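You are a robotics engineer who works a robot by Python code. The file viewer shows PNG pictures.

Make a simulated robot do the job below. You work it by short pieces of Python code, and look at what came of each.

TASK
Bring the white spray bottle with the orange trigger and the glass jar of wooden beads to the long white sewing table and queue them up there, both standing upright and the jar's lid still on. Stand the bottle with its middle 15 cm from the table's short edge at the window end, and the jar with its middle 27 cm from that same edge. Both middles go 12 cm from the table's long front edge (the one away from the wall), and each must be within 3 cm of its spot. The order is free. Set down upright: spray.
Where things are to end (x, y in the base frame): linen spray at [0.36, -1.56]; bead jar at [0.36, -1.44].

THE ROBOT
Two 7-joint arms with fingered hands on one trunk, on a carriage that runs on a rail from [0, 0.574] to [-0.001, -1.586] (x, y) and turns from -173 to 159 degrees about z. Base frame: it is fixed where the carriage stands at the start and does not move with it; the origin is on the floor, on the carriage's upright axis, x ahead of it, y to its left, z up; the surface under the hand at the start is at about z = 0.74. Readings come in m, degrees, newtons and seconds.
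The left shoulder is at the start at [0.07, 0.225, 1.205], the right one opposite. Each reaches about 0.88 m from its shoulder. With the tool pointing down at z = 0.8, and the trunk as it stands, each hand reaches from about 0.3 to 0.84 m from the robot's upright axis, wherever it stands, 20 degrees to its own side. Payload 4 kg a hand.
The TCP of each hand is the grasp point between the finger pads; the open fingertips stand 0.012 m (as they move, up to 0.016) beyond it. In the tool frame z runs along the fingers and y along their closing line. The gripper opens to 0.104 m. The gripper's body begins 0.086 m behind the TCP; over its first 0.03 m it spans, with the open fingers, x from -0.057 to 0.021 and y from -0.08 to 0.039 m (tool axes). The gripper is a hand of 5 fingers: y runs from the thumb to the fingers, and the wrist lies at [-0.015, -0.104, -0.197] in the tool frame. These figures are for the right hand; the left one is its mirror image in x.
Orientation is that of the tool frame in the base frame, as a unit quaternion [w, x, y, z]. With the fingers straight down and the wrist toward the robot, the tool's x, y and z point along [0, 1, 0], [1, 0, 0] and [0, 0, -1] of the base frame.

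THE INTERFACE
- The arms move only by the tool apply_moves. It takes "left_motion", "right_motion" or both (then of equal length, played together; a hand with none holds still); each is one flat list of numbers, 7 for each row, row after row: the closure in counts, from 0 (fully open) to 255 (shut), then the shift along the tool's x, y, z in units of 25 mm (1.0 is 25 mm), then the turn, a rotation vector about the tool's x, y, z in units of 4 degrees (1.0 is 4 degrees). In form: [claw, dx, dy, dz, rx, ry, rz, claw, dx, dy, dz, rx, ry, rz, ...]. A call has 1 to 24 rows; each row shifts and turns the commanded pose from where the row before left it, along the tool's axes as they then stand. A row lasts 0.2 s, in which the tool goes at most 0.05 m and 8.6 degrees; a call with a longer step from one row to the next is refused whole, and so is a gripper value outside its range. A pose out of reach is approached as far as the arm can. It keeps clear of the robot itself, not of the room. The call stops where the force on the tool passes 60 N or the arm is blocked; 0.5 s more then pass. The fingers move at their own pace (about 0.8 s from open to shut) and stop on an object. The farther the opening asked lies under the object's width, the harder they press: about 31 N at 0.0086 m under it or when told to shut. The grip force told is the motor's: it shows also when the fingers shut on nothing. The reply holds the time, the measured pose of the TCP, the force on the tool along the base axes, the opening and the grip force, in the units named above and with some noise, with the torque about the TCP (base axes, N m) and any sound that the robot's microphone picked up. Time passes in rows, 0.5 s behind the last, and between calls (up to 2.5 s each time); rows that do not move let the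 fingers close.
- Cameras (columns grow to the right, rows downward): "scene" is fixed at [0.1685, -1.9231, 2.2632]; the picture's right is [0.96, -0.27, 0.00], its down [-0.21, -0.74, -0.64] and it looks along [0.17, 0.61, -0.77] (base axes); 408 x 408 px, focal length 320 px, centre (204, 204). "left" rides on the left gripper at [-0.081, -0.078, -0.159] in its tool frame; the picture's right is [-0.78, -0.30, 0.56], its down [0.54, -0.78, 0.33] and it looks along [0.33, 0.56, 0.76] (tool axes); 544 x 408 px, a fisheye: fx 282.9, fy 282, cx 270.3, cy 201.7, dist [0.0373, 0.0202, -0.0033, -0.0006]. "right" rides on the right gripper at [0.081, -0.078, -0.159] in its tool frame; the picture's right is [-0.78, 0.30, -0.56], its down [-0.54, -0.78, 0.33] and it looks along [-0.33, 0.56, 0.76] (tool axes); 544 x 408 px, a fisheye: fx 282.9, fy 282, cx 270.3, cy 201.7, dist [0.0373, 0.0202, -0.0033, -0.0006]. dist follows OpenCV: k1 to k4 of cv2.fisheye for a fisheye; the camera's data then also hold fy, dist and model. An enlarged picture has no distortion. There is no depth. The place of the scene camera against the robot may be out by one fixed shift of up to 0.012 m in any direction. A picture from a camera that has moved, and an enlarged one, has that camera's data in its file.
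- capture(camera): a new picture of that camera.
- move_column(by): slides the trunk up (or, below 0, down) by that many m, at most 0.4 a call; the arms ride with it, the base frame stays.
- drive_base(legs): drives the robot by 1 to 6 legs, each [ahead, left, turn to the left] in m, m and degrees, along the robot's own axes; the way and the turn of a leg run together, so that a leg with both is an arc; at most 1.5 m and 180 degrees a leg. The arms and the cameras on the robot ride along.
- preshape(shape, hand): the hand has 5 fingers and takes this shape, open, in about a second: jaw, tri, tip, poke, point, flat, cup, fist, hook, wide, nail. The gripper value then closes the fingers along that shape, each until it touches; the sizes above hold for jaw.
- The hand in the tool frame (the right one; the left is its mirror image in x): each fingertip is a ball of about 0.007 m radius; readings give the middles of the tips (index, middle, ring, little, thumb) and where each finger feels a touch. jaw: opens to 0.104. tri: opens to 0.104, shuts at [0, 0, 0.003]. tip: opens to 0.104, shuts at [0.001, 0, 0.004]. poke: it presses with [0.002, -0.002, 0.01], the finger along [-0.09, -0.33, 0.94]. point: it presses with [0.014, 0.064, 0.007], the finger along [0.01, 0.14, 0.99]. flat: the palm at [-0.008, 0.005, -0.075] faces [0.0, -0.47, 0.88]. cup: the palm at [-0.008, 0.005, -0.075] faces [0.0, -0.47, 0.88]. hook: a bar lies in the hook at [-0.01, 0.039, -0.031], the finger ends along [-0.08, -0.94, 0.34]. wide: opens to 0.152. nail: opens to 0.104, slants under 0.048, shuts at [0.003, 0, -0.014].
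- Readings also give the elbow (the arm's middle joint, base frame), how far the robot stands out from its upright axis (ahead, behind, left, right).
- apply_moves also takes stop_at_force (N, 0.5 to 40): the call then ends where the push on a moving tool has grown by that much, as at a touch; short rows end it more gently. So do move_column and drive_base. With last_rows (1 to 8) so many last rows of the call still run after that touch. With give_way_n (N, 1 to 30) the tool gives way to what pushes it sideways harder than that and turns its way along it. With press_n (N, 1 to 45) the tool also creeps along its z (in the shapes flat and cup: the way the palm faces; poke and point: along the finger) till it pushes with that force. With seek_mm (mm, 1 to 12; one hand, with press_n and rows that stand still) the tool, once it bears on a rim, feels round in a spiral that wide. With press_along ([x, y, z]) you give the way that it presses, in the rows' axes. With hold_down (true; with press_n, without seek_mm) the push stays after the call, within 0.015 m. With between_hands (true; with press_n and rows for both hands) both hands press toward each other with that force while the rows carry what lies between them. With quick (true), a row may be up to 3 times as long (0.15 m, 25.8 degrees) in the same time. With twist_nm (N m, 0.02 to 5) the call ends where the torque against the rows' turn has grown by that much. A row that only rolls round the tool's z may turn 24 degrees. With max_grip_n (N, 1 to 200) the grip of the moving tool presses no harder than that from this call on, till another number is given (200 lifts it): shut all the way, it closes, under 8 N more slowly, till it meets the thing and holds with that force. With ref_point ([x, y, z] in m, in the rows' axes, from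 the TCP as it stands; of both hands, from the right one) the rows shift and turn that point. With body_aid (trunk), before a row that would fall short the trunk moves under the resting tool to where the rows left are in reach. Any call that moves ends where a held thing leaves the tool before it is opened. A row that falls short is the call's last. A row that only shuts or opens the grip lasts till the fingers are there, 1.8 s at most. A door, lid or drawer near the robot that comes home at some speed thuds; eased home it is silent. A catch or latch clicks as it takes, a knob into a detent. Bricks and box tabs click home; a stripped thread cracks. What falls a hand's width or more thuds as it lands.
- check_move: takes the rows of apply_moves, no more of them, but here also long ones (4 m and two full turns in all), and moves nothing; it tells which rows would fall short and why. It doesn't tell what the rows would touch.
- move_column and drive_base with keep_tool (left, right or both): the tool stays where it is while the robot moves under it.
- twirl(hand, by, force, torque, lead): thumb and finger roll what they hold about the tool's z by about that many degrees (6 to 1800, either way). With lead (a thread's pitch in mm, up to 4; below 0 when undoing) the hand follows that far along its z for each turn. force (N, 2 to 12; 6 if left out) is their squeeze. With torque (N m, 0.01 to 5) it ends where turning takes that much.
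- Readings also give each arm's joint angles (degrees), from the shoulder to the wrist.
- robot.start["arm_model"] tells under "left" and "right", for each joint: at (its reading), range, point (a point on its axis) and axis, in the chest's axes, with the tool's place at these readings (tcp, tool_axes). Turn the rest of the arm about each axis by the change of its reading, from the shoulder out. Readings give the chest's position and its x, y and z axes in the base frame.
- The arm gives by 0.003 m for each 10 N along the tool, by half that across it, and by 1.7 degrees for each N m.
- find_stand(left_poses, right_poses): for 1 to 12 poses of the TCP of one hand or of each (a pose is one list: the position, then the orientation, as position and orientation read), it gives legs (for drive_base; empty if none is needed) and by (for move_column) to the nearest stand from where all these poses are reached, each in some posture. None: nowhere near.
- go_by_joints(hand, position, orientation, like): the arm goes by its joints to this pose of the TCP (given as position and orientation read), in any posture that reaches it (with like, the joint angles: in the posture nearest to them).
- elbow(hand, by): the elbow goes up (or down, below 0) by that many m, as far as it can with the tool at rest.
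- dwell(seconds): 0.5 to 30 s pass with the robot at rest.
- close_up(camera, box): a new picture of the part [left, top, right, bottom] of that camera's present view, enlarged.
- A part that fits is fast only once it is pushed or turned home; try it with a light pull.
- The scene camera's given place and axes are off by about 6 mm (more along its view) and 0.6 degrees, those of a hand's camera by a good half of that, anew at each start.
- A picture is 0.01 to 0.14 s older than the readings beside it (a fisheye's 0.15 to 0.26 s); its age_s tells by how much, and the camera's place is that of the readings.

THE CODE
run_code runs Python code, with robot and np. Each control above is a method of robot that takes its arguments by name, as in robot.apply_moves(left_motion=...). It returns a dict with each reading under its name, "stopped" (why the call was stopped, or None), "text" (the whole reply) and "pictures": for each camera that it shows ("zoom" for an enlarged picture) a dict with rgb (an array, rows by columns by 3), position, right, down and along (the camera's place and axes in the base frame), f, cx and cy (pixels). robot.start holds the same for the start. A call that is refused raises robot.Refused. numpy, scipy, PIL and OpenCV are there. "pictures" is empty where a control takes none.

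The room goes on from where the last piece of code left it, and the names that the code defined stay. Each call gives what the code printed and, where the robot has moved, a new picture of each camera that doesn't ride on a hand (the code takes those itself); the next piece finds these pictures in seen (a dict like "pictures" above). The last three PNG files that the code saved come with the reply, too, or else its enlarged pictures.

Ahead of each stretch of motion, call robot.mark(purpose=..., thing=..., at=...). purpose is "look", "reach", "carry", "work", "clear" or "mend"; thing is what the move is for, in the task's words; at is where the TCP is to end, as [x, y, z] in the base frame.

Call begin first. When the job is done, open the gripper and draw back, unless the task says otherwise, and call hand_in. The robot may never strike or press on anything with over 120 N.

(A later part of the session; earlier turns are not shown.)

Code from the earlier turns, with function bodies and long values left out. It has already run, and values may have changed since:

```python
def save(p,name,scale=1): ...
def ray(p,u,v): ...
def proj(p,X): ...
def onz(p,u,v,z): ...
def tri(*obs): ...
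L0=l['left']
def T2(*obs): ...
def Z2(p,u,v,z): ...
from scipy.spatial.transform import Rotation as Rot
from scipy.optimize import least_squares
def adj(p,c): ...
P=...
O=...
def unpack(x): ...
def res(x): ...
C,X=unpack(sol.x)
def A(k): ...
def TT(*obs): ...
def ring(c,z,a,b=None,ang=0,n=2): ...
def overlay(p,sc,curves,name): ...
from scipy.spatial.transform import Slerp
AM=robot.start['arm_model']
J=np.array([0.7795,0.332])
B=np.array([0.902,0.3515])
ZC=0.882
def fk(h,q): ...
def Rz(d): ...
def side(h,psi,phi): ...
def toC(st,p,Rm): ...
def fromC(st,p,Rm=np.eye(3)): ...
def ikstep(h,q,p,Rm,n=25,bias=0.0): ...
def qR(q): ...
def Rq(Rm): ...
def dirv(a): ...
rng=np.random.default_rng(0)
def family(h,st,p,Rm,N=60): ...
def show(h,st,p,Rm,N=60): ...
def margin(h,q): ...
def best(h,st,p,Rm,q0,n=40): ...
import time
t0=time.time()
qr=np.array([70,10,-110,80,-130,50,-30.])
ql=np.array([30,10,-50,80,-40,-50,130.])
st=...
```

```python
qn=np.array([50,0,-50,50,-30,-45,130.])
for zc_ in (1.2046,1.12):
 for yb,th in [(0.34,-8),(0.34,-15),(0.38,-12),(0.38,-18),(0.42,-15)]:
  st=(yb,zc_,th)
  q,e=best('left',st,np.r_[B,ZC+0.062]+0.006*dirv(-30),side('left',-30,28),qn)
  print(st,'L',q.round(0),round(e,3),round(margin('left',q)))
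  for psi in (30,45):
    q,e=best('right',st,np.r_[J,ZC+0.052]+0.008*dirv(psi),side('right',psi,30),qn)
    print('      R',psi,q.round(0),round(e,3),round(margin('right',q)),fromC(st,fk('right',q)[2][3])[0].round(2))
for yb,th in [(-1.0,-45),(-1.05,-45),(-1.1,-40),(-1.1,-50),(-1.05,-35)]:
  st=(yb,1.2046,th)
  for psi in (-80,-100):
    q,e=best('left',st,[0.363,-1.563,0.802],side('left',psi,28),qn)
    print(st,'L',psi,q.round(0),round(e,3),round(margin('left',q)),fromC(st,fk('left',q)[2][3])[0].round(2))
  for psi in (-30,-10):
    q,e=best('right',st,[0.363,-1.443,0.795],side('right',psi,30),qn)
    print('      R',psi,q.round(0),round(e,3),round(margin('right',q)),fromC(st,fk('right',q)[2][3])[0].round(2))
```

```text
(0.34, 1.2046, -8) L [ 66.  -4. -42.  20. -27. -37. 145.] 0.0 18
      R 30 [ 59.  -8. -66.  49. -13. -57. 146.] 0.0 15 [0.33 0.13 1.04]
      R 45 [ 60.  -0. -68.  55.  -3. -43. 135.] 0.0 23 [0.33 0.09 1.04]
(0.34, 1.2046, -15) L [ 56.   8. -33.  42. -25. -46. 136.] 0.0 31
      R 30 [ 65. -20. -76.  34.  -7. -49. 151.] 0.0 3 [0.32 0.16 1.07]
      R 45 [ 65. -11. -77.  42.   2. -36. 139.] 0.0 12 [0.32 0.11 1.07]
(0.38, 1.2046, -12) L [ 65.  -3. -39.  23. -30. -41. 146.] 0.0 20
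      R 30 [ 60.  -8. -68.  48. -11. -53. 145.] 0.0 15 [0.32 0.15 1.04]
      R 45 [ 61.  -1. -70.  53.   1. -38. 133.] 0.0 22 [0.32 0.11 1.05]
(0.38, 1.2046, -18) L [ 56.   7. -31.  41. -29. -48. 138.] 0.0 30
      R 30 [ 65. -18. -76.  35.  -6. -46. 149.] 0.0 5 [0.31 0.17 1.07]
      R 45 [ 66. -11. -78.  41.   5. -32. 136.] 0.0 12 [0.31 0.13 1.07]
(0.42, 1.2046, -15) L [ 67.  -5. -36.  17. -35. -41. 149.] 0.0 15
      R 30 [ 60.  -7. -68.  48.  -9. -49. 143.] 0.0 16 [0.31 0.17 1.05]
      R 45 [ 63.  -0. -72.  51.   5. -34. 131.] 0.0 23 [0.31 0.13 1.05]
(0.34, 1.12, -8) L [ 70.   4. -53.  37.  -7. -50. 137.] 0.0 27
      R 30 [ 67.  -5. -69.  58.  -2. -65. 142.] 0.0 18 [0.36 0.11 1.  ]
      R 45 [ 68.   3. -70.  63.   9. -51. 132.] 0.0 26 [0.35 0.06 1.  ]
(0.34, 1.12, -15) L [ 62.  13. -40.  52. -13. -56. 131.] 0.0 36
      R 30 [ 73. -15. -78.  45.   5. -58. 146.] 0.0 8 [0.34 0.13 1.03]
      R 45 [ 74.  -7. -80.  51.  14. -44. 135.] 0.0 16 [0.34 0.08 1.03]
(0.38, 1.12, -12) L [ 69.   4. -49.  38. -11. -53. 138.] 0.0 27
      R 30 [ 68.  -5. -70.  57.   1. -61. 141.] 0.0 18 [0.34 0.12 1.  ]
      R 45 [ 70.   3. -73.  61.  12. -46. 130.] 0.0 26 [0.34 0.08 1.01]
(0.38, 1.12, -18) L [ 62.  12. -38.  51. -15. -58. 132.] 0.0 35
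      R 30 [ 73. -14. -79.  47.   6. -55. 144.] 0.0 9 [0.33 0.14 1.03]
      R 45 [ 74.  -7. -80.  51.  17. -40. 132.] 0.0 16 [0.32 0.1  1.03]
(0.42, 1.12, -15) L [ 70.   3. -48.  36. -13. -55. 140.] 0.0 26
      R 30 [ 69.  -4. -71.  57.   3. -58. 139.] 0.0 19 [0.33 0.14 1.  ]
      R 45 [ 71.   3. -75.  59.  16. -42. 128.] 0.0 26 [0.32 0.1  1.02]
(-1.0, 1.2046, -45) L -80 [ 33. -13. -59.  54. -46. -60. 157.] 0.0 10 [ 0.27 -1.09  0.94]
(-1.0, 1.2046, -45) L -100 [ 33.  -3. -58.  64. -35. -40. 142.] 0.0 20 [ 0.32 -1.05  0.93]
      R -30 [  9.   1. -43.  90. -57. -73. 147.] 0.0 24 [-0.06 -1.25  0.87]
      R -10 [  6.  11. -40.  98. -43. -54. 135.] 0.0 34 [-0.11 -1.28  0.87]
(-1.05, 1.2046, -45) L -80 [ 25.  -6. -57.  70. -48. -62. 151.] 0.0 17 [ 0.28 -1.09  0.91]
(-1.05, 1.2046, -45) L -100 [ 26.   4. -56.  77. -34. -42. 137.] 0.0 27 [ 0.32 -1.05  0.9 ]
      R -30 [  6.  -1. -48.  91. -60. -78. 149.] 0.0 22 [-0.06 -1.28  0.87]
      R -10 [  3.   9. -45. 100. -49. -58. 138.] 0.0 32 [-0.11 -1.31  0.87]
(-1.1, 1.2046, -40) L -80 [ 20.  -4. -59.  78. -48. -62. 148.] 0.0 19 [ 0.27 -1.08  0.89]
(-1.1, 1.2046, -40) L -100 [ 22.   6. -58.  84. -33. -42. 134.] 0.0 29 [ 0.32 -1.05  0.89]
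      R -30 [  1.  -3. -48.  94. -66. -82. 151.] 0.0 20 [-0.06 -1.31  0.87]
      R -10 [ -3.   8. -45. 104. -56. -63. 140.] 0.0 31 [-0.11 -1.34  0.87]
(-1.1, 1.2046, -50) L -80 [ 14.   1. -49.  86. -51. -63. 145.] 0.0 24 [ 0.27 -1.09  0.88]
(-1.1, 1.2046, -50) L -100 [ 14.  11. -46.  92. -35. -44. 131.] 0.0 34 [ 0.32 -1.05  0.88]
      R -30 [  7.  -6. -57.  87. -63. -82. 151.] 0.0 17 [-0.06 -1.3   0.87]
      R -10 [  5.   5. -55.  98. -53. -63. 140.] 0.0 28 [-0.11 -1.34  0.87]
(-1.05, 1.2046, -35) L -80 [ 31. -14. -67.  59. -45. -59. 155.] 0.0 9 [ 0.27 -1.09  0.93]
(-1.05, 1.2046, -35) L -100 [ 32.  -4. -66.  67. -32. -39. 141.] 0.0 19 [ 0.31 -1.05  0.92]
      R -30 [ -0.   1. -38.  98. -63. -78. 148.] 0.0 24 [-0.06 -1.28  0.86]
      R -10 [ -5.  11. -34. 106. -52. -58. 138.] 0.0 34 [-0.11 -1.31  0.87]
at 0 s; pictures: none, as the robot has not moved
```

```python
ST=(0.34,1.2046,-11)
RG=side('right',42,30); PG=np.r_[J,ZC+0.052]+0.008*dirv(42)
RB=side('left',-30,28); PB=np.r_[B,ZC+0.062]+0.006*dirv(-30)
def handpts(h):
    s=1 if h=='right' else -1
    a=np.array([[0.006,0.066,0.005],[-0.03,0.067,0.003],[-0.05,0.06,-0.02],[0,-0.066,0.005],[0.02,0.07,-0.04],[-0.055,0.07,-0.05],[0.02,0.039,-0.09],[-0.057,0.039,-0.09],[0.02,-0.08,-0.1],[-0.057,-0.08,-0.1],[0.081,-0.078,-0.159]])
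    return a*[s,1,1]
for pre in (PG-0.13*RG[:,2]+[0,0,0.04],PG-0.16*RG[:,2]+[0,0,0.06]):
  qe,e=best('right',ST,pre,RG,qn); print('pre',pre,qe.round(0),e)
  qs=np.array(AM['right']['at']); pa=fromC(ST,fk('right',qs)[0])[0]
  for s_ in np.linspace(0,1,11):
    q=qs+(qe-qs)*s_; p,Rm,pts,_=fk('right',q); p,Rm=fromC(ST,p,Rm)
    hp=p+handpts('right')@Rm.T
    u=(pre-pa)/np.linalg.norm(pre-pa); t=np.clip((p-pa)@u,0,np.linalg.norm(pre-pa))
    print(round(s_,1),p.round(3),'dev',round(np.linalg.norm(p-pa-t*u),3),'min',hp.min(0).round(2),'max',hp.max(0).round(2),'el',fromC(ST,pts[3])[0].round(2),'wr',fromC(ST,pts[5])[0].round(2))
f=robot.find_stand(left_poses=[list(map(float,PB))+Rq(RB)],right_poses=[list(map(float,PG))+Rq(RG)]); print(f['text'])
f=robot.find_stand(left_poses=[[0.363,-1.563,0.802]+Rq(side('left',-100,28))],right_poses=[[0.363,-1.443,0.795]+Rq(side('right',-20,30))]); print(f['text'])
```

```text
pre [0.7018 0.262  1.039 ] [ 59.  14. -62.  90.   6. -65. 126.] 1.3339340497086237e-16
0.0 [0.598 0.236 1.201] dev 0.0 min [0.51 0.17 1.2 ] max [0.67 0.33 1.36] el [ 0.32 -0.02  1.33] wr [0.49 0.24 1.4 ]
0.1 [0.589 0.33  1.185] dev 0.094 min [0.5  0.23 1.15] max [0.66 0.35 1.38] el [ 0.33 -0.02  1.3 ] wr [0.5  0.24 1.37]
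0.2 [0.578 0.402 1.206] dev 0.168 min [0.49 0.29 1.14] max [0.65 0.42 1.37] el [ 0.34 -0.02  1.27] wr [0.51 0.24 1.34]
0.3 [0.579 0.44  1.246] dev 0.21 min [0.49 0.27 1.16] max [0.62 0.45 1.33] el [ 0.34 -0.02  1.24] wr [0.51 0.24 1.31]
0.4 [0.599 0.444 1.281] dev 0.223 min [0.51 0.25 1.2 ] max [0.62 0.49 1.34] el [ 0.34 -0.02  1.21] wr [0.51 0.24 1.29]
0.5 [0.631 0.423 1.295] dev 0.212 min [0.52 0.26 1.19] max [0.66 0.49 1.33] el [ 0.34 -0.02  1.18] wr [0.51 0.23 1.26]
0.6 [0.666 0.391 1.28 ] dev 0.187 min [0.55 0.27 1.15] max [0.69 0.45 1.34] el [ 0.34 -0.02  1.15] wr [0.51 0.23 1.23]
0.7 [0.694 0.356 1.241] dev 0.156 min [0.52 0.24 1.16] max [0.7  0.41 1.34] el [ 0.33 -0.02  1.12] wr [0.51 0.23 1.2 ]
0.8 [0.712 0.323 1.186] dev 0.117 min [0.52 0.23 1.12] max [0.75 0.34 1.27] el [ 0.32 -0.02  1.09] wr [0.51 0.23 1.18]
0.9 [0.716 0.292 1.117] dev 0.066 min [0.54 0.19 1.08] max [0.77 0.32 1.21] el [ 0.31 -0.02  1.07] wr [0.51 0.22 1.15]
1.0 [0.702 0.262 1.039] dev 0.0 min [0.56 0.16 1.01] max [0.75 0.31 1.19] el [ 0.3  -0.01  1.04] wr [0.5  0.22 1.12]
pre [0.6825 0.2446 1.074 ] [ 61.  18. -60.  97.  10. -70. 125.] 2.859118691032253e-16
0.0 [0.598 0.236 1.201] dev 0.0 min [0.51 0.17 1.2 ] max [0.67 0.33 1.36] el [ 0.32 -0.02  1.33] wr [0.49 0.24 1.4 ]
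0.1 [0.586 0.332 1.188] dev 0.097 min [0.5  0.23 1.15] max [0.66 0.35 1.38] el [ 0.33 -0.02  1.3 ] wr [0.5  0.24 1.37]
0.2 [0.57  0.404 1.215] dev 0.171 min [0.48 0.29 1.15] max [0.64 0.42 1.38] el [ 0.33 -0.03  1.27] wr [0.5  0.24 1.35]
0.3 [0.568 0.44  1.261] dev 0.215 min [0.48 0.27 1.17] max [0.61 0.45 1.34] el [ 0.34 -0.03  1.24] wr [0.5  0.23 1.32]
0.4 [0.585 0.44  1.302] dev 0.228 min [0.5  0.25 1.22] max [0.61 0.49 1.36] el [ 0.34 -0.03  1.21] wr [0.5  0.23 1.3 ]
0.5 [0.616 0.415 1.32 ] dev 0.216 min [0.5  0.26 1.21] max [0.64 0.48 1.35] el [ 0.34 -0.03  1.19] wr [0.5  0.23 1.27]
0.6 [0.65  0.378 1.308] dev 0.186 min [0.54 0.26 1.18] max [0.68 0.44 1.37] el [ 0.33 -0.03  1.16] wr [0.5  0.22 1.25]
0.7 [0.679 0.341 1.272] dev 0.15 min [0.51 0.23 1.19] max [0.69 0.39 1.37] el [ 0.33 -0.04  1.13] wr [0.5  0.22 1.23]
0.8 [0.695 0.307 1.217] dev 0.113 min [0.5  0.21 1.16] max [0.74 0.32 1.3 ] el [ 0.32 -0.04  1.1 ] wr [0.49 0.21 1.2 ]
0.9 [0.698 0.275 1.15 ] dev 0.064 min [0.53 0.17 1.11] max [0.75 0.3  1.24] el [ 0.31 -0.04  1.08] wr [0.49 0.21 1.18]
1.0 [0.682 0.245 1.074] dev 0.0 min [0.54 0.14 1.04] max [0.73 0.3  1.22] el [ 0.3  -0.04  1.05] wr [0.48 0.2  1.16]
legs: [[0.0002, 0.2994, 0.0], [0.0, 0.0, -15.0]]
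by: -0.2
legs: [[-0.0007, -1.2006, 0.0]]
by: -0.1
at 0 s; pictures: scene
```

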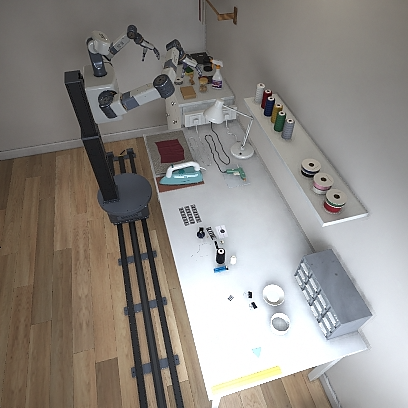

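```python
def brief(r):
    for k in ('stopped','t','robot x, y, heading','chest position'): print(k,r.get(k),end='; ')
    print()
    for h in('left','right'):
        print(h,r[h+'_position'],'F',r[h+'_ft_force'],'T',r[h+'_ft_torque'],'w',r[h+'_gripper_width'],'g',r[h+'_grip_force'],'q',r[h+'_joint angles'],'el',r[h+'_elbow'])
def leg(dy,th0,dth):
    t=np.radians(dth); k=1 if abs(t)<1e-6 else np.sin(t/2)/(t/2)
    v=Rz(-(th0+dth/2))@np.array([0,dy,0])/k
    return [float(v[0]),float(v[1]),float(dth)]
robot.mark(purpose='reach',thing='glass jar of wooden beads',at=[float(x) for x in PG])
lg=leg(0.338,0,-11); print(lg)
r=robot.drive_base(legs=[lg]); print(r['text'])
R1=robot.capture(camera='right')['pictures']['right']; save(R1,'r1.png',2)
L1=robot.capture(camera='left')['pictures']['left']; save(L1,'l1.png',2)
```

```text
[-0.03244567079457459, 0.3369611747330989, -11.0]
t: 2.7
left_position: [0.4904, 0.7246, 1.1191]
left_orientation: [0.0, 0.771, 0.637, 0.001]
left_ft_force: [0.4, 0.8, -0.5]
left_ft_torque: [-0.02, 0.03, 0.0]
left_gripper_width: 0.1035
left_grip_force: 0.1
left_shape: jaw
left_fingertips: [[-0.0058, 0.058, 0.0022], [0.0115, 0.0596, 0.0037], [0.0275, 0.0603, -0.0002], [0.0436, 0.0563, -0.0195], [-0.0002, -0.0583, 0.0022]]
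left_joint angles: [-15.8, 73.1, 50.8, 119.2, 79.6, -92.1, 15.6]
left_elbow: [0.1626, 0.8716, 1.1211]
right_position: [0.5993, 0.2334, 1.2003]
right_orientation: [0.0, 0.771, 0.637, 0.0]
right_ft_force: [0.2, -0.2, 0.9]
right_ft_torque: [-0.06, 0.03, -0.02]
right_gripper_width: 0.1039
right_grip_force: 0.0
right_shape: jaw
right_fingertips: [[0.0062, 0.0581, 0.0029], [-0.0115, 0.0588, 0.0042], [-0.0283, 0.0591, -0.0001], [-0.0422, 0.0566, -0.0195], [-0.0002, -0.0588, 0.0019]]
right_joint angles: [111.0, 14.6, -85.6, 82.3, -105.3, 88.2, -112.6]
right_elbow: [0.3208, -0.0246, 1.3288]
trunk travel left (down, up): [-0.7, 0.24]
robot x, y, heading: [0.0013, 0.337, -10.9]
stands out: [0.683, 0.228, 0.622, 2.127]
chest position: [0.0003, 0.3365, 1.2047]
chest axes: [[0.982, -0.1891, 0.0], [0.1891, 0.982, -0.001], [0.0002, 0.001, 1.0]]
at 3 s; pictures: scene, r1.png, l1.png
```

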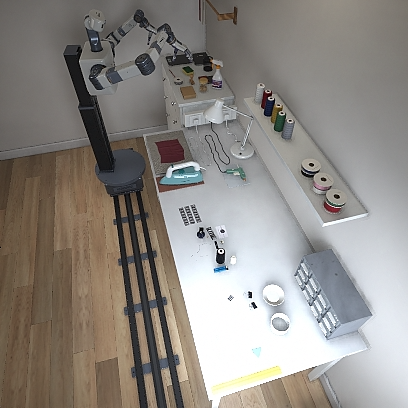

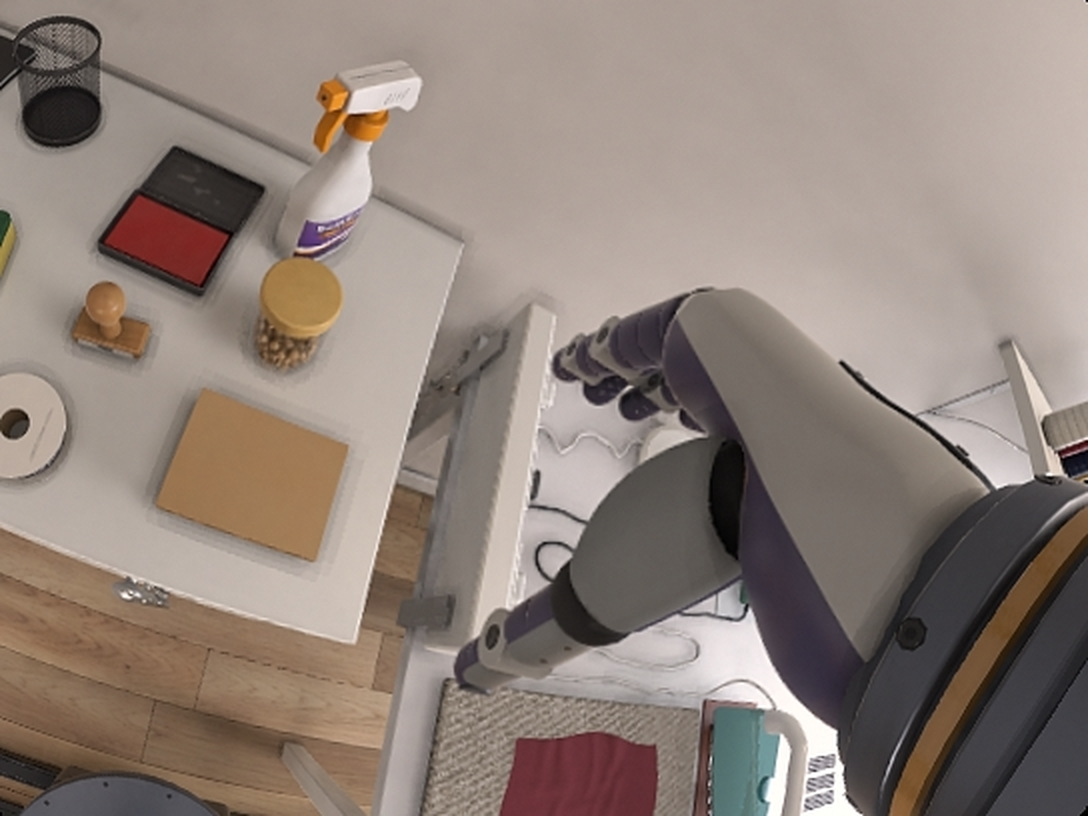

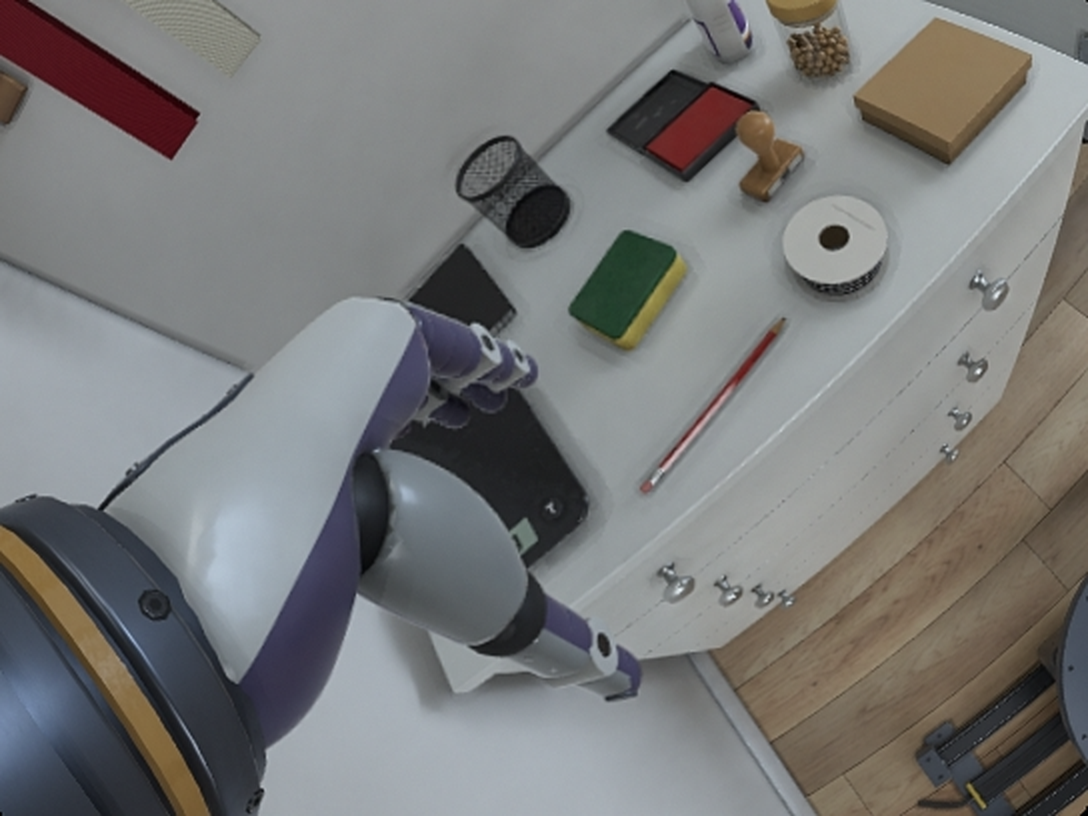

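```python
print('red ribbon',tri((L0,125/2,205/2),(L1,199/2,120/2)), 'cream',tri((L0,160/2,150/2),(L1,260/2,40/2)))
print('lid',onz(R1,301/2,291/2,0.977))
print('box',onz(R1,203/2,389/2,0.9135),onz(R1,348/2,444/2,0.9135),onz(L1,854/2,98/2,0.9135))
print('cup rim',onz(R1,58/2,43/2,0.98),onz(L1,491/2,166/2,0.98))
ST=(0.3365,1.2047,-10.9)
qs=np.array(r['right_joint angles']); pa=fromC(ST,fk('right',qs)[0])[0]
for pre in ([0.70,0.265,1.04],[0.70,0.29,1.05],[0.71,0.30,1.04]):
  pre=np.array(pre)
  qe,e=best('right',ST,pre,RG,qn); dev=[];zm=[]
  for s_ in np.linspace(0,1,21):
    q=qs+(qe-qs)*s_; p,Rm,pts,_=fk('right',q); p,Rm=fromC(ST,p,Rm)
    u=(pre-pa)/np.linalg.norm(pre-pa); t=np.clip((p-pa)@u,0,np.linalg.norm(pre-pa)); dev.append(np.linalg.norm(p-pa-t*u))
  print(pre,qe.round(0),max(dev))
zz=robot.close_up(camera='right',box=[100,20,230,200])['pictures']['zoom']
cur=[ring(J,0.977,0.0325),ring(J,0.962,0.0325),ring(J,ZC,0.0315),ring(B,ZC+0.003,0.041,0.027,150,2.5),ring(B,0.955,0.041,0.027,150,2.5),ring(B,1.045,0.0165),ring(B,1.064,0.0165)]
overlay(zz,2,cur,'o.png')
```

```text
red ribbon (array([0.8886, 0.78  , 1.2259]), [0.0004, 0.0004]) cream (array([0.8865, 0.7005, 1.2269]), [0.0006, 0.0006])
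lid [0.7831 0.3375 0.977 ]
box [0.7019 0.3791 0.9135] [0.7054 0.2515 0.9135] [0.6984 0.382  0.9135]
cup rim [0.9089 0.6514 0.98  ] [0.9028 0.6528 0.98  ]
[0.7   0.265 1.04 ] [ 59.  13. -62.  91.   5. -66. 127.] 0.2253811641058687
[0.7  0.29 1.05] [ 61.  11. -64.  89.   5. -68. 129.] 0.23506627975767275
[0.71 0.3  1.04] [ 62.   9. -65.  85.   5. -66. 130.] 0.23399810937700452
at 3 s; pictures: o.png
```

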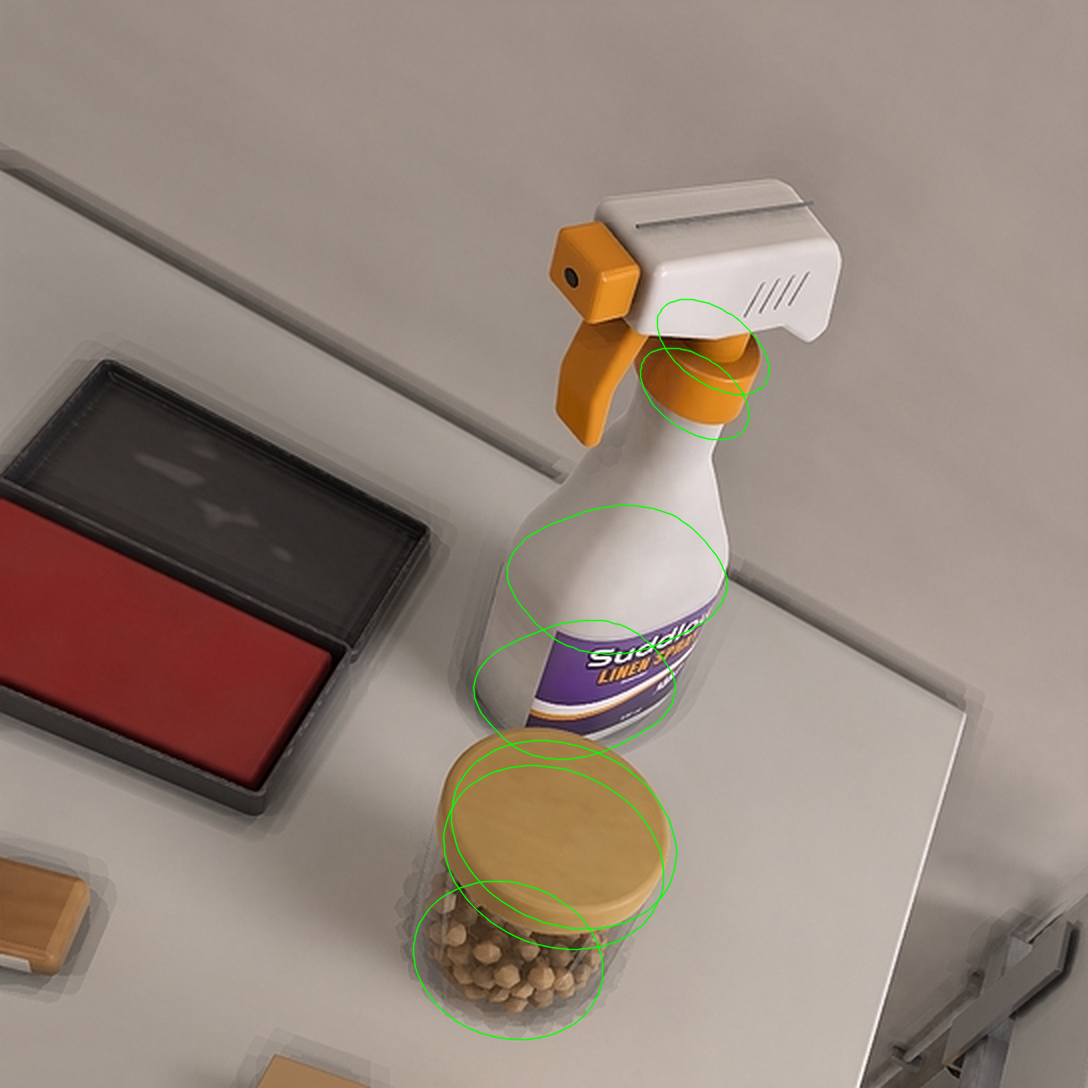

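```python
pre=np.array([0.703,0.265,1.035])
qe,e=best('right',ST,pre,RG,qn)
try:
    r=robot.go_by_joints(hand='right',position=[float(x) for x in pre],orientation=[float(x) for x in Rq(RG)],like=[float(x) for x in qe])
    brief(r)
    R2=robot.capture(camera='right')['pictures']['right']; save(R2,'r2.png',2)
except robot.Refused as ex: print('refused',ex)
```

```text
stopped None; t 7.9; robot x, y, heading [0.0013, 0.3372, -10.9]; chest position [0.0002, 0.3371, 1.2048]; 
left [0.4901, 0.723, 1.1178] F [0.2, -0.8, 1.0] T [0.0, 0.0, -0.01] w 0.1035 g 0.1 q [-15.8, 73.2, 50.8, 119.1, 79.7, -92.1, 15.6] el [0.1626, 0.8716, 1.1211]
right [0.7028, 0.2641, 1.035] F [1.7, -0.5, 0.1] T [0.0, -0.01, 0.0] w 0.1033 g 0.1 q [64.4, 16.0, -70.1, 89.7, 8.3, -63.9, 134.5] el [0.3109, -0.0292, 1.0691]
at 8 s; pictures: scene, r2.png
```

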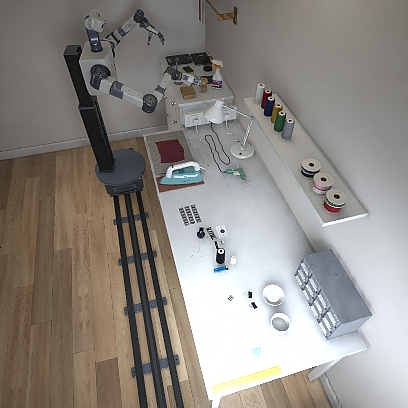

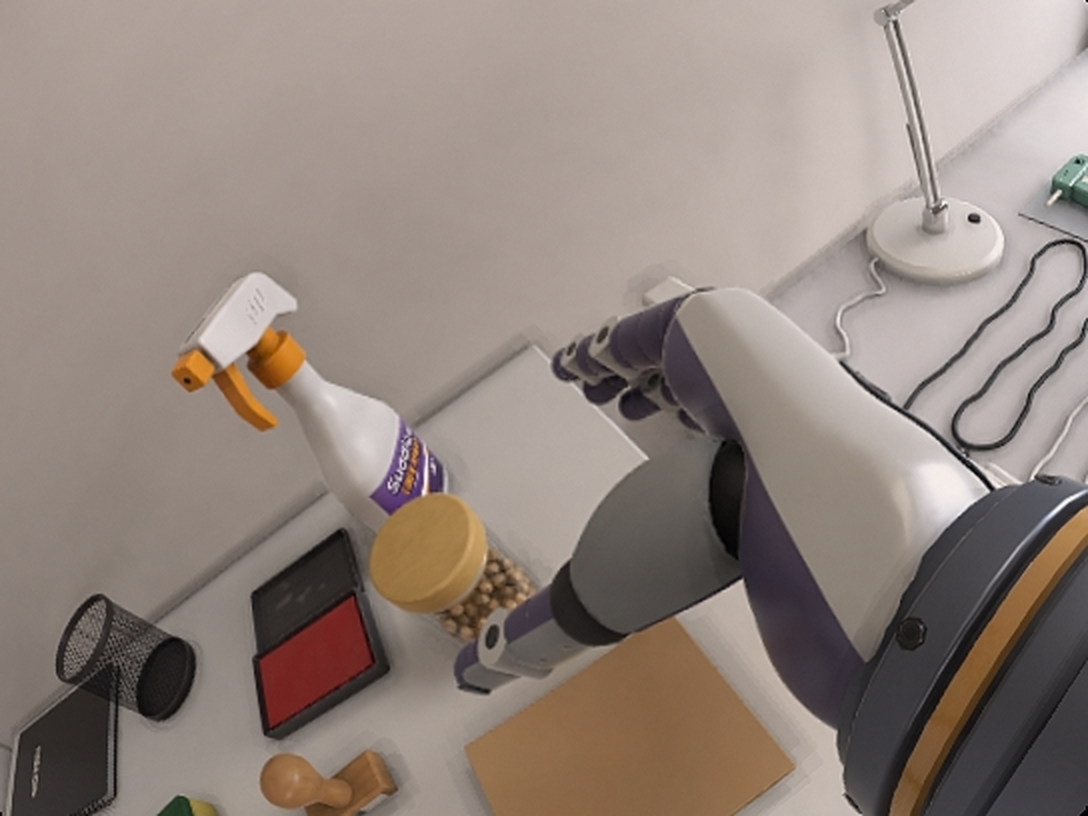

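```python
zz=robot.close_up(camera='right',box=[70,120,290,340])['pictures']['zoom']
print('lid',onz(R2,421/2,545/2,0.977),'box',onz(R2,465/2,747/2,0.9135),onz(R2,794/2,765/2,0.9135))
cur=[ring(J,0.977,0.0325),ring(J,0.962,0.0325),ring(J,ZC,0.0315),ring(B,ZC+0.003,0.041,0.027,150,2.5),ring(B,0.955,0.041,0.027,150,2.5),ring(B,1.045,0.0165),ring(B,1.064,0.0165)]
overlay(zz,2,cur,'o.png')
from scipy.interpolate import CubicSpline, PchipInterpolator
def pose(r,h): return np.array(r[h+'_position']),qR(r[h+'_orientation'])
def path(keys,n,ease=True):
    """keys: list of (t in 0..1, pos, R, closure); smooth path sampled in n rows"""
    ts=np.array([k[0] for k in keys]); Ps=np.array([k[1] for k in keys]); R0=keys[0][2]
    rv=np.array([Rot.from_matrix(k[2]@R0.T).as_rotvec() for k in keys]); cl=np.array([k[3] for k in keys],float)
    s=np.linspace(0,1,n+1)
    if ease: s=0.5*s+0.5*(3*s**2-2*s**3)
    fp=PchipInterpolator(ts,Ps);fr=PchipInterpolator(ts,rv);fc=PchipInterpolator(ts,cl)
    return [(fp(x),Rot.from_rotvec(fr(x)).as_matrix()@R0,float(fc(x))) for x in s]
def rows(pl):
    out=[];md=0;ma=0
    for (p0,R0,_),(p1,R1,c) in zip(pl[:-1],pl[1:]):
        d=R0.T@(p1-p0); a=np.degrees(Rot.from_matrix(R0.T@R1).as_rotvec())
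        md=max(md,np.linalg.norm(d));ma=max(ma,np.linalg.norm(a))
        out+=[float(np.clip(round(c),0,255))]+[float(x) for x in d/0.025]+[float(x) for x in a/4]
    print('rows',len(pl)-1,'max step',round(md,4),round(ma,2))
    return out
def sim(h,st,q,pl,every=3,bias=1.0):
    q=np.array(q,float)
    for i,(p,Rm,c) in enumerate(pl[1:],1):
        q,e=ikstep(h,q,*toC(st,p,Rm),bias=bias)
        if i%every==0 or i==len(pl)-1:
            pts=fk(h,q)[2]; print(i,p.round(3),q.round(0),round(e,3),'el',fromC(st,pts[3])[0].round(2),'wr',fromC(st,pts[5])[0].round(2))
    return q
pl0,Rl0=pose(r,'left')
for LW,RW in [(np.array([0.70,0.60,1.10]),side('left',-25,35)),(np.array([0.72,0.58,1.08]),side('left',-30,30))]:
    plL=path([(0,pl0,Rl0,0),(1,LW,RW,0)],16)
    mL=rows(plL); print(robot.check_move(left_motion=mL)['text'])
    sim('left',ST,r['left_joint angles'],plL,bias=3)
    print(best('left',ST,LW,RW,qn))
```

```text
lid [0.777  0.3266 0.977 ] box [0.6996 0.3747 0.9135] [0.599  0.2469 0.9135]
rows 16 max step 0.019 7.11
every row is in reach
left fingertips at the last pose, as now bent (base frame): [[0.731, 0.65, 1.104], [0.723, 0.655, 1.089], [0.712, 0.661, 1.078], [0.689, 0.668, 1.076], [0.677, 0.546, 1.1]]
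3 [0.519 0.706 1.115] [-12.  73.  44. 120.  74. -86.  29.] 0.0 el [0.17 0.87 1.12] wr [0.4  0.75 1.3 ]
6 [0.563 0.68  1.112] [ -8.  74.  34. 121.  65. -76.  52.] 0.0 el [0.18 0.87 1.12] wr [0.42 0.72 1.28]
9 [0.611 0.652 1.108] [  3.  82.  10. 122.  51. -65.  87.] 0.0 el [0.2  0.87 1.16] wr [0.44 0.68 1.25]
12 [0.657 0.625 1.104] [ 30.  67. -15. 120.  31. -77. 106.] 0.0 el [0.25 0.83 1.09] wr [0.47 0.63 1.22]
15 [0.692 0.605 1.101] [ 33.  49. -14. 116.  14. -86. 111.] 0.0 el [0.3  0.77 1.02] wr [0.49 0.59 1.2 ]
16 [0.7 0.6 1.1] [ 33.  43. -12. 114.   9. -88. 110.] 0.0 el [0.31 0.74 1.01] wr [0.5  0.58 1.2 ]
(array([ 45.3608,  60.3992, -34.958 , 114.3408,  19.1822, -82.8397,
       129.2474]), np.float64(3.9536734745256943e-16))
rows 16 max step 0.0213 7.03
every row is in reach
left fingertips at the last pose, as now bent (base frame): [[0.755, 0.627, 1.085], [0.749, 0.632, 1.069], [0.739, 0.639, 1.057], [0.717, 0.648, 1.053], [0.693, 0.528, 1.08]]
3 [0.522 0.703 1.113] [-12.  73.  43. 119.  75. -85.  28.] 0.0 el [0.17 0.87 1.11] wr [0.4  0.75 1.3 ]
6 [0.57  0.674 1.105] [ -8.  73.  31. 120.  66. -73.  51.] 0.0 el [0.18 0.87 1.12] wr [0.42 0.72 1.27]
9 [0.623 0.64  1.096] [  6.  78.   6. 120.  50. -61.  84.] 0.0 el [0.2  0.87 1.14] wr [0.45 0.68 1.23]
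12 [0.673 0.609 1.088] [ 24.  61. -10. 117.  29. -70. 101.] 0.0 el [0.25 0.82 1.06] wr [0.48 0.63 1.19]
15 [0.712 0.585 1.081] [ 28.  40.  -8. 113.  10. -76. 104.] 0.0 el [0.29 0.73 0.98] wr [0.51 0.59 1.17]
16 [0.72 0.58 1.08] [ 28.  34.  -6. 111.   5. -76. 103.] 0.0 el [0.3  0.7  0.97] wr [0.51 0.58 1.17]
(array([ 31.2643,  46.1742, -16.6986, 111.3606,   9.8218, -74.7013,
       116.4104]), np.float64(3.609001969040271e-16))
at 8 s; pictures: scene, o.png
```

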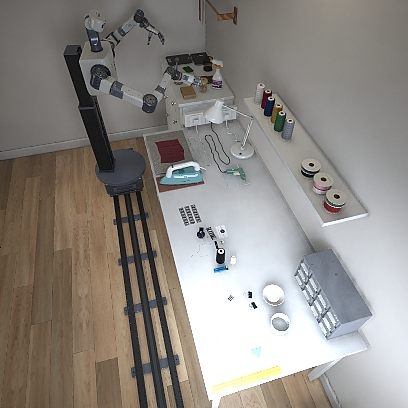

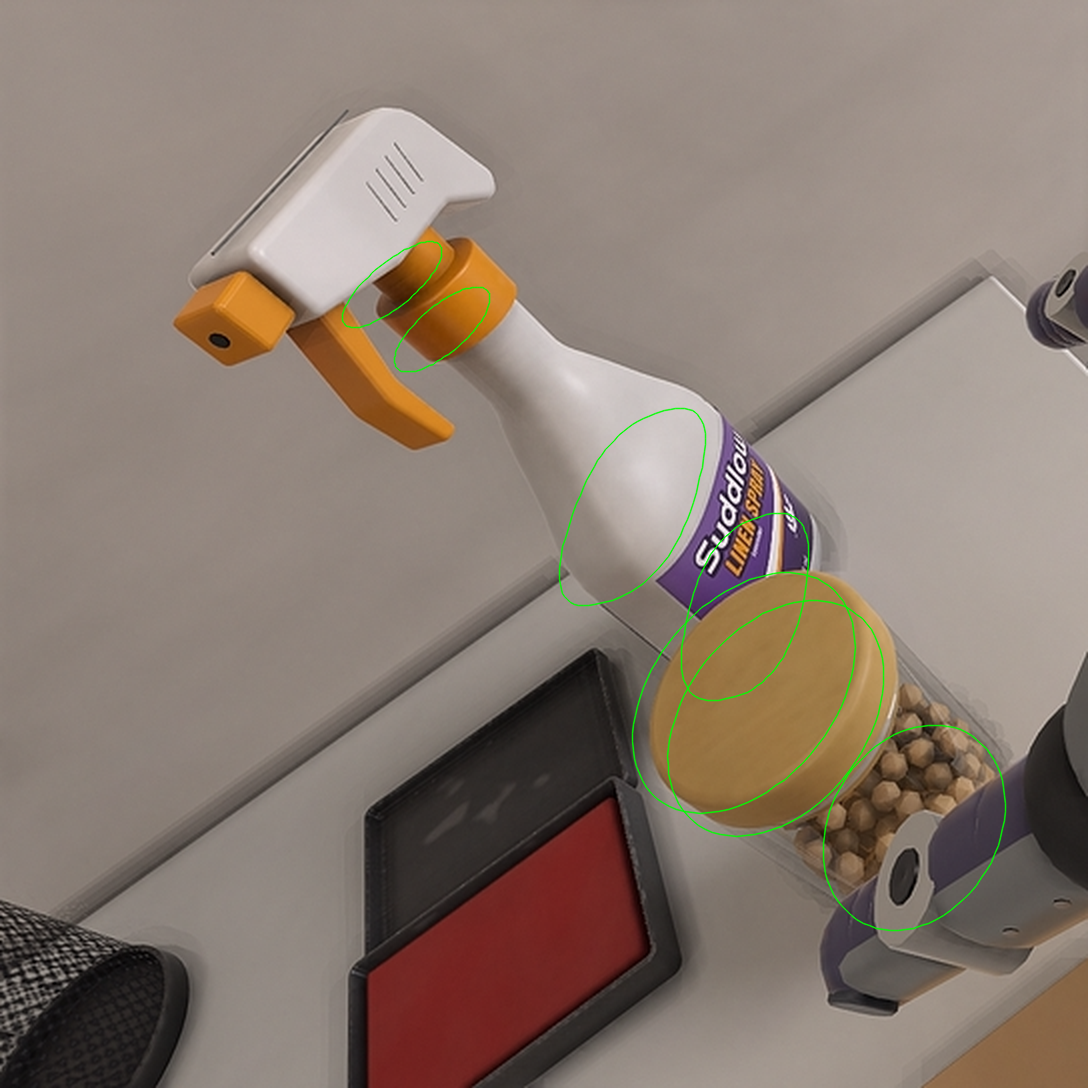

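```python
zz2=zz
def adjc(p,c):
    M=np.c_[p['right'],p['down'],p['along']]; q=dict(p); M2=M@Rot.from_rotvec(c[3:]).as_matrix()
    q['position']=np.array(p['position'])+M@c[:3]; q['right'],q['down'],q['along']=M2.T
    return q
P.update({'R1':(R1,2,'R'),'R2':(R2,2,'R'),'L1':(L1,2,'L'),'zz2':(zz2,2,'R')})
O2={k:list(v) for k,v in O.items() if k not in('trig','mat')}
O2['cb']+=[('R1',464,243),('zz2',994,277)]
O2['cf']+=[('R1',355,641)]
O2['b1']+=[('R1',203,389),('R2',465,747),('L1',854,98)]
O2['b2']+=[('R1',348,444),('L1',938,18)]
O2['b3']+=[('R1',316,559),('R2',794,765),('L1',1031,57)]
O2['b4']+=[('R1',156,506),('L1',950,135)]
O2['noz']+=[('zz2',219,341),('R1',323,97)]
O2['lid']+=[('zz2',762,692),('R1',301,291)]
O2['pad1']+=[('zz2',612,798)]
O2['pad2']+=[('zz2',368,972)]
O2['lab']=[('zl',504,561),('zr',583,583),('zz2',657,579)]
O2['spool']+=[('L1',834,237),('R1',13,424)]
O2['collar']=[('zl',315,215),('zr',666,362),('zs',508,325),('zz2',468,318)]
names=list(O2)
X0=[X[n] if n in X else np.array([0.902,0.352,1.044]) for n in names]
views=['R1','R2','L1']; grp={'R1':0,'L1':1,'R2':2,'zz2':2}
def unpack2(x): return {'L':x[:6],'R':x[6:12],'S':x[12:18]},x[18:36].reshape(3,6),dict(zip(names,x[36:].reshape(-1,3)))
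def cam(k,C,V):
    p,sc,c=P[k]; return adjc(p,C[c]+(V[grp[k]] if k in grp else 0))
def res2(x):
    C,V,X=unpack2(x); r=[]
    for n in names:
        for k,u,v in O2[n]:
            w=4 if n in('cloth','stamp','lid','ftip','collar') else 1.5
            r+=list((proj(cam(k,C,V),X[n])*P[k][1]-[u,v])/w)
    for c,(a,b) in {'L':(0.003,0.35),'R':(0.003,0.35),'S':(0.008,0.5)}.items():
        r+=list(C[c][:3]/a)+list(C[c][3:]/np.radians(b))
    for v in V: r+=list(v[:3]/0.0008)+list(v[3:]/np.radians(0.1))
    r+=[(X['cb'][2]-X['cf'][2])/0.001,(X['b1'][2]-X['b2'][2])/0.001,(X['b1'][2]-X['b3'][2])/0.001,(X['b1'][2]-X['b4'][2])/0.001]
    r+=[(X['tfc'][2]-0.74)/0.005,(X['tbc'][2]-X['tfc'][2])/0.001,(X['tfar'][2]-X['tfc'][2])/0.001,(X['tfar'][0]-X['tfc'][0])/0.003]
    r+=list((X['ftip']-np.array([0.6066-0.0588,0.012,1.199]))/0.002)
    return np.array(r)
sol=least_squares(res2,np.r_[np.zeros(36),np.ravel(X0)],loss='soft_l1',x_scale=0.01,max_nfev=30)
C2,V2,X2=unpack2(sol.x)
for c in C2: print(c,C2[c][:3],np.degrees(C2[c][3:]))
for n in names: print(n,X2[n],[int(np.linalg.norm(proj(cam(k,C2,V2),X2[n])*P[k][1]-[u,v])) for k,u,v in O2[n]])
```

```text
L [ 0.0014  0.0011 -0.0004] [-0.1107  0.1648  0.2473]
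R [-0.0007  0.0035  0.0007] [-0.1267 -0.2927  0.248 ]
S [-0.0035  0.0064 -0.0003] [ 0.2946 -0.1114 -0.1546]
cb [0.9923 0.1939 0.8761] [0, 2, 0, 1, 4]
cf [0.5447 0.1936 0.8772] [0, 1, 0, 1]
b1 [0.6987 0.3781 0.9085] [0, 1, 1, 1, 1, 1]
b2 [0.6988 0.2484 0.9088] [1, 1, 0, 1, 2]
b3 [0.5989 0.2479 0.9081] [0, 3, 2, 1, 1, 0]
b4 [0.5981 0.3778 0.909 ] [1, 1, 1, 8]
noz [0.8517 0.3809 1.092 ] [0, 1, 2, 1]
lid [0.777  0.333  0.9722] [4, 3, 5, 6, 3]
pad1 [0.8549 0.425  0.8883] [1, 1, 1]
pad2 [0.8527 0.5216 0.8918] [1, 0, 2, 1]
padl [0.9312 0.5283 0.8834] [0, 0]
lab [0.8621 0.3595 0.9508] [0, 0, 0]
spool [0.6129 0.5037 0.9071] [0, 0, 1, 0]
stamp [0.7188 0.4729 0.9396] [1, 1]
cloth [ 0.473  -0.0535  0.7537] [1, 1]
tfc [ 0.2446 -1.7151  0.74  ] [0]
tbc [ 0.9852 -1.7101  0.74  ] [0]
tfar [0.2417 0.0838 0.74  ] [0]
ftip [0.5472 0.0111 1.1956] [5]
collar [0.9016 0.3519 1.0394] [3, 2, 2, 6]
at 8 s; pictures: none, as the robot has not moved
```

```python
J=np.array([0.777,0.3325]);B=np.array([0.901,0.352]);ZC=0.877
RG=side('right',42,32); PG=np.r_[J,ZC+0.054]+0.008*dirv(42)
RB=side('left',-30,28); PB=np.r_[B,ZC+0.063]+0.006*dirv(-30)
pr0,Rr0=pose(r,'right'); pl0,Rl0=pose(r,'left')
LW=np.array([0.72,0.55,1.07])
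plR=path([(0,pr0,Rr0,0),(0.6,PG-0.055*RG[:,2]+[0,0,0.005],RG,0),(1,PG,RG,0)],14)
plL=path([(0,pl0,Rl0,0),(1,LW,RB,0)],14)
mR=rows(plR);mL=rows(plL)
ck=robot.check_move(left_motion=mL,right_motion=mR); print(ck['text'])
if 'every row is in reach' in ck['text']:
    robot.mark(purpose='reach',thing='glass jar of wooden beads',at=[float(x) for x in PG])
    r=robot.apply_moves(left_motion=mL,right_motion=mR); brief(r); print(r['text'][-300:])
    R3=robot.capture(camera='right')['pictures']['right']; save(R3,'r3.png',2)
    L3=robot.capture(camera='left')['pictures']['left']; save(L3,'l3.png',2)
    zz=robot.close_up(camera='scene',box=[170,40,238,108])['pictures']['zoom']; save(zz,'z.png',2)
```

```text
rows 14 max step 0.0135 0.37
rows 14 max step 0.0259 8.13
every row is in reach
left fingertips at the last pose, as now bent (base frame): [[0.755, 0.598, 1.074], [0.749, 0.602, 1.059], [0.739, 0.609, 1.046], [0.717, 0.618, 1.041], [0.693, 0.498, 1.07]]
right fingertips at the last pose, as now bent (base frame): [[0.826, 0.299, 0.934], [0.821, 0.293, 0.92], [0.811, 0.284, 0.907], [0.792, 0.27, 0.905], [0.745, 0.383, 0.93]]
stopped None; t 11.6; robot x, y, heading [0.0013, 0.3372, -10.9]; chest position [0.0009, 0.3363, 1.2054]; 
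left [0.72, 0.5507, 1.0705] F [0.7, -0.3, 0.1] T [-0.01, -0.01, -0.02] w 0.1036 g 0.0 q [28.7, 36.3, -13.2, 112.1, 1.9, -75.1, 112.7] el [0.2959, 0.7101, 0.9727]
right [0.7813, 0.3379, 0.9297] F [0.1, -0.9, 0.3] T [-0.02, 0.0, 0.03] w 0.1033 g 0.0 q [65.1, -5.5, -79.0, 49.1, 1.8, -44.5, 142.1] el [0.335, 0.0972, 1.0654]
turn about the tool's z of: [50.0, -50.0]
trunk travel left (down, up): [-0.7, 0.24]
robot x, y, heading: [0.0013, 0.3372, -10.9]
stands out: [0.829, 0.228, 0.5, 2.128]
chest position: [0.0009, 0.3363, 1.2054]
chest axes: [[0.9819, -0.1893, -0.0001], [0.1893, 0.9819, 0.0001], [0.0001, -0.0001, 1.0]]
at 12 s; pictures: scene, r3.png, l3.png, z.png
```

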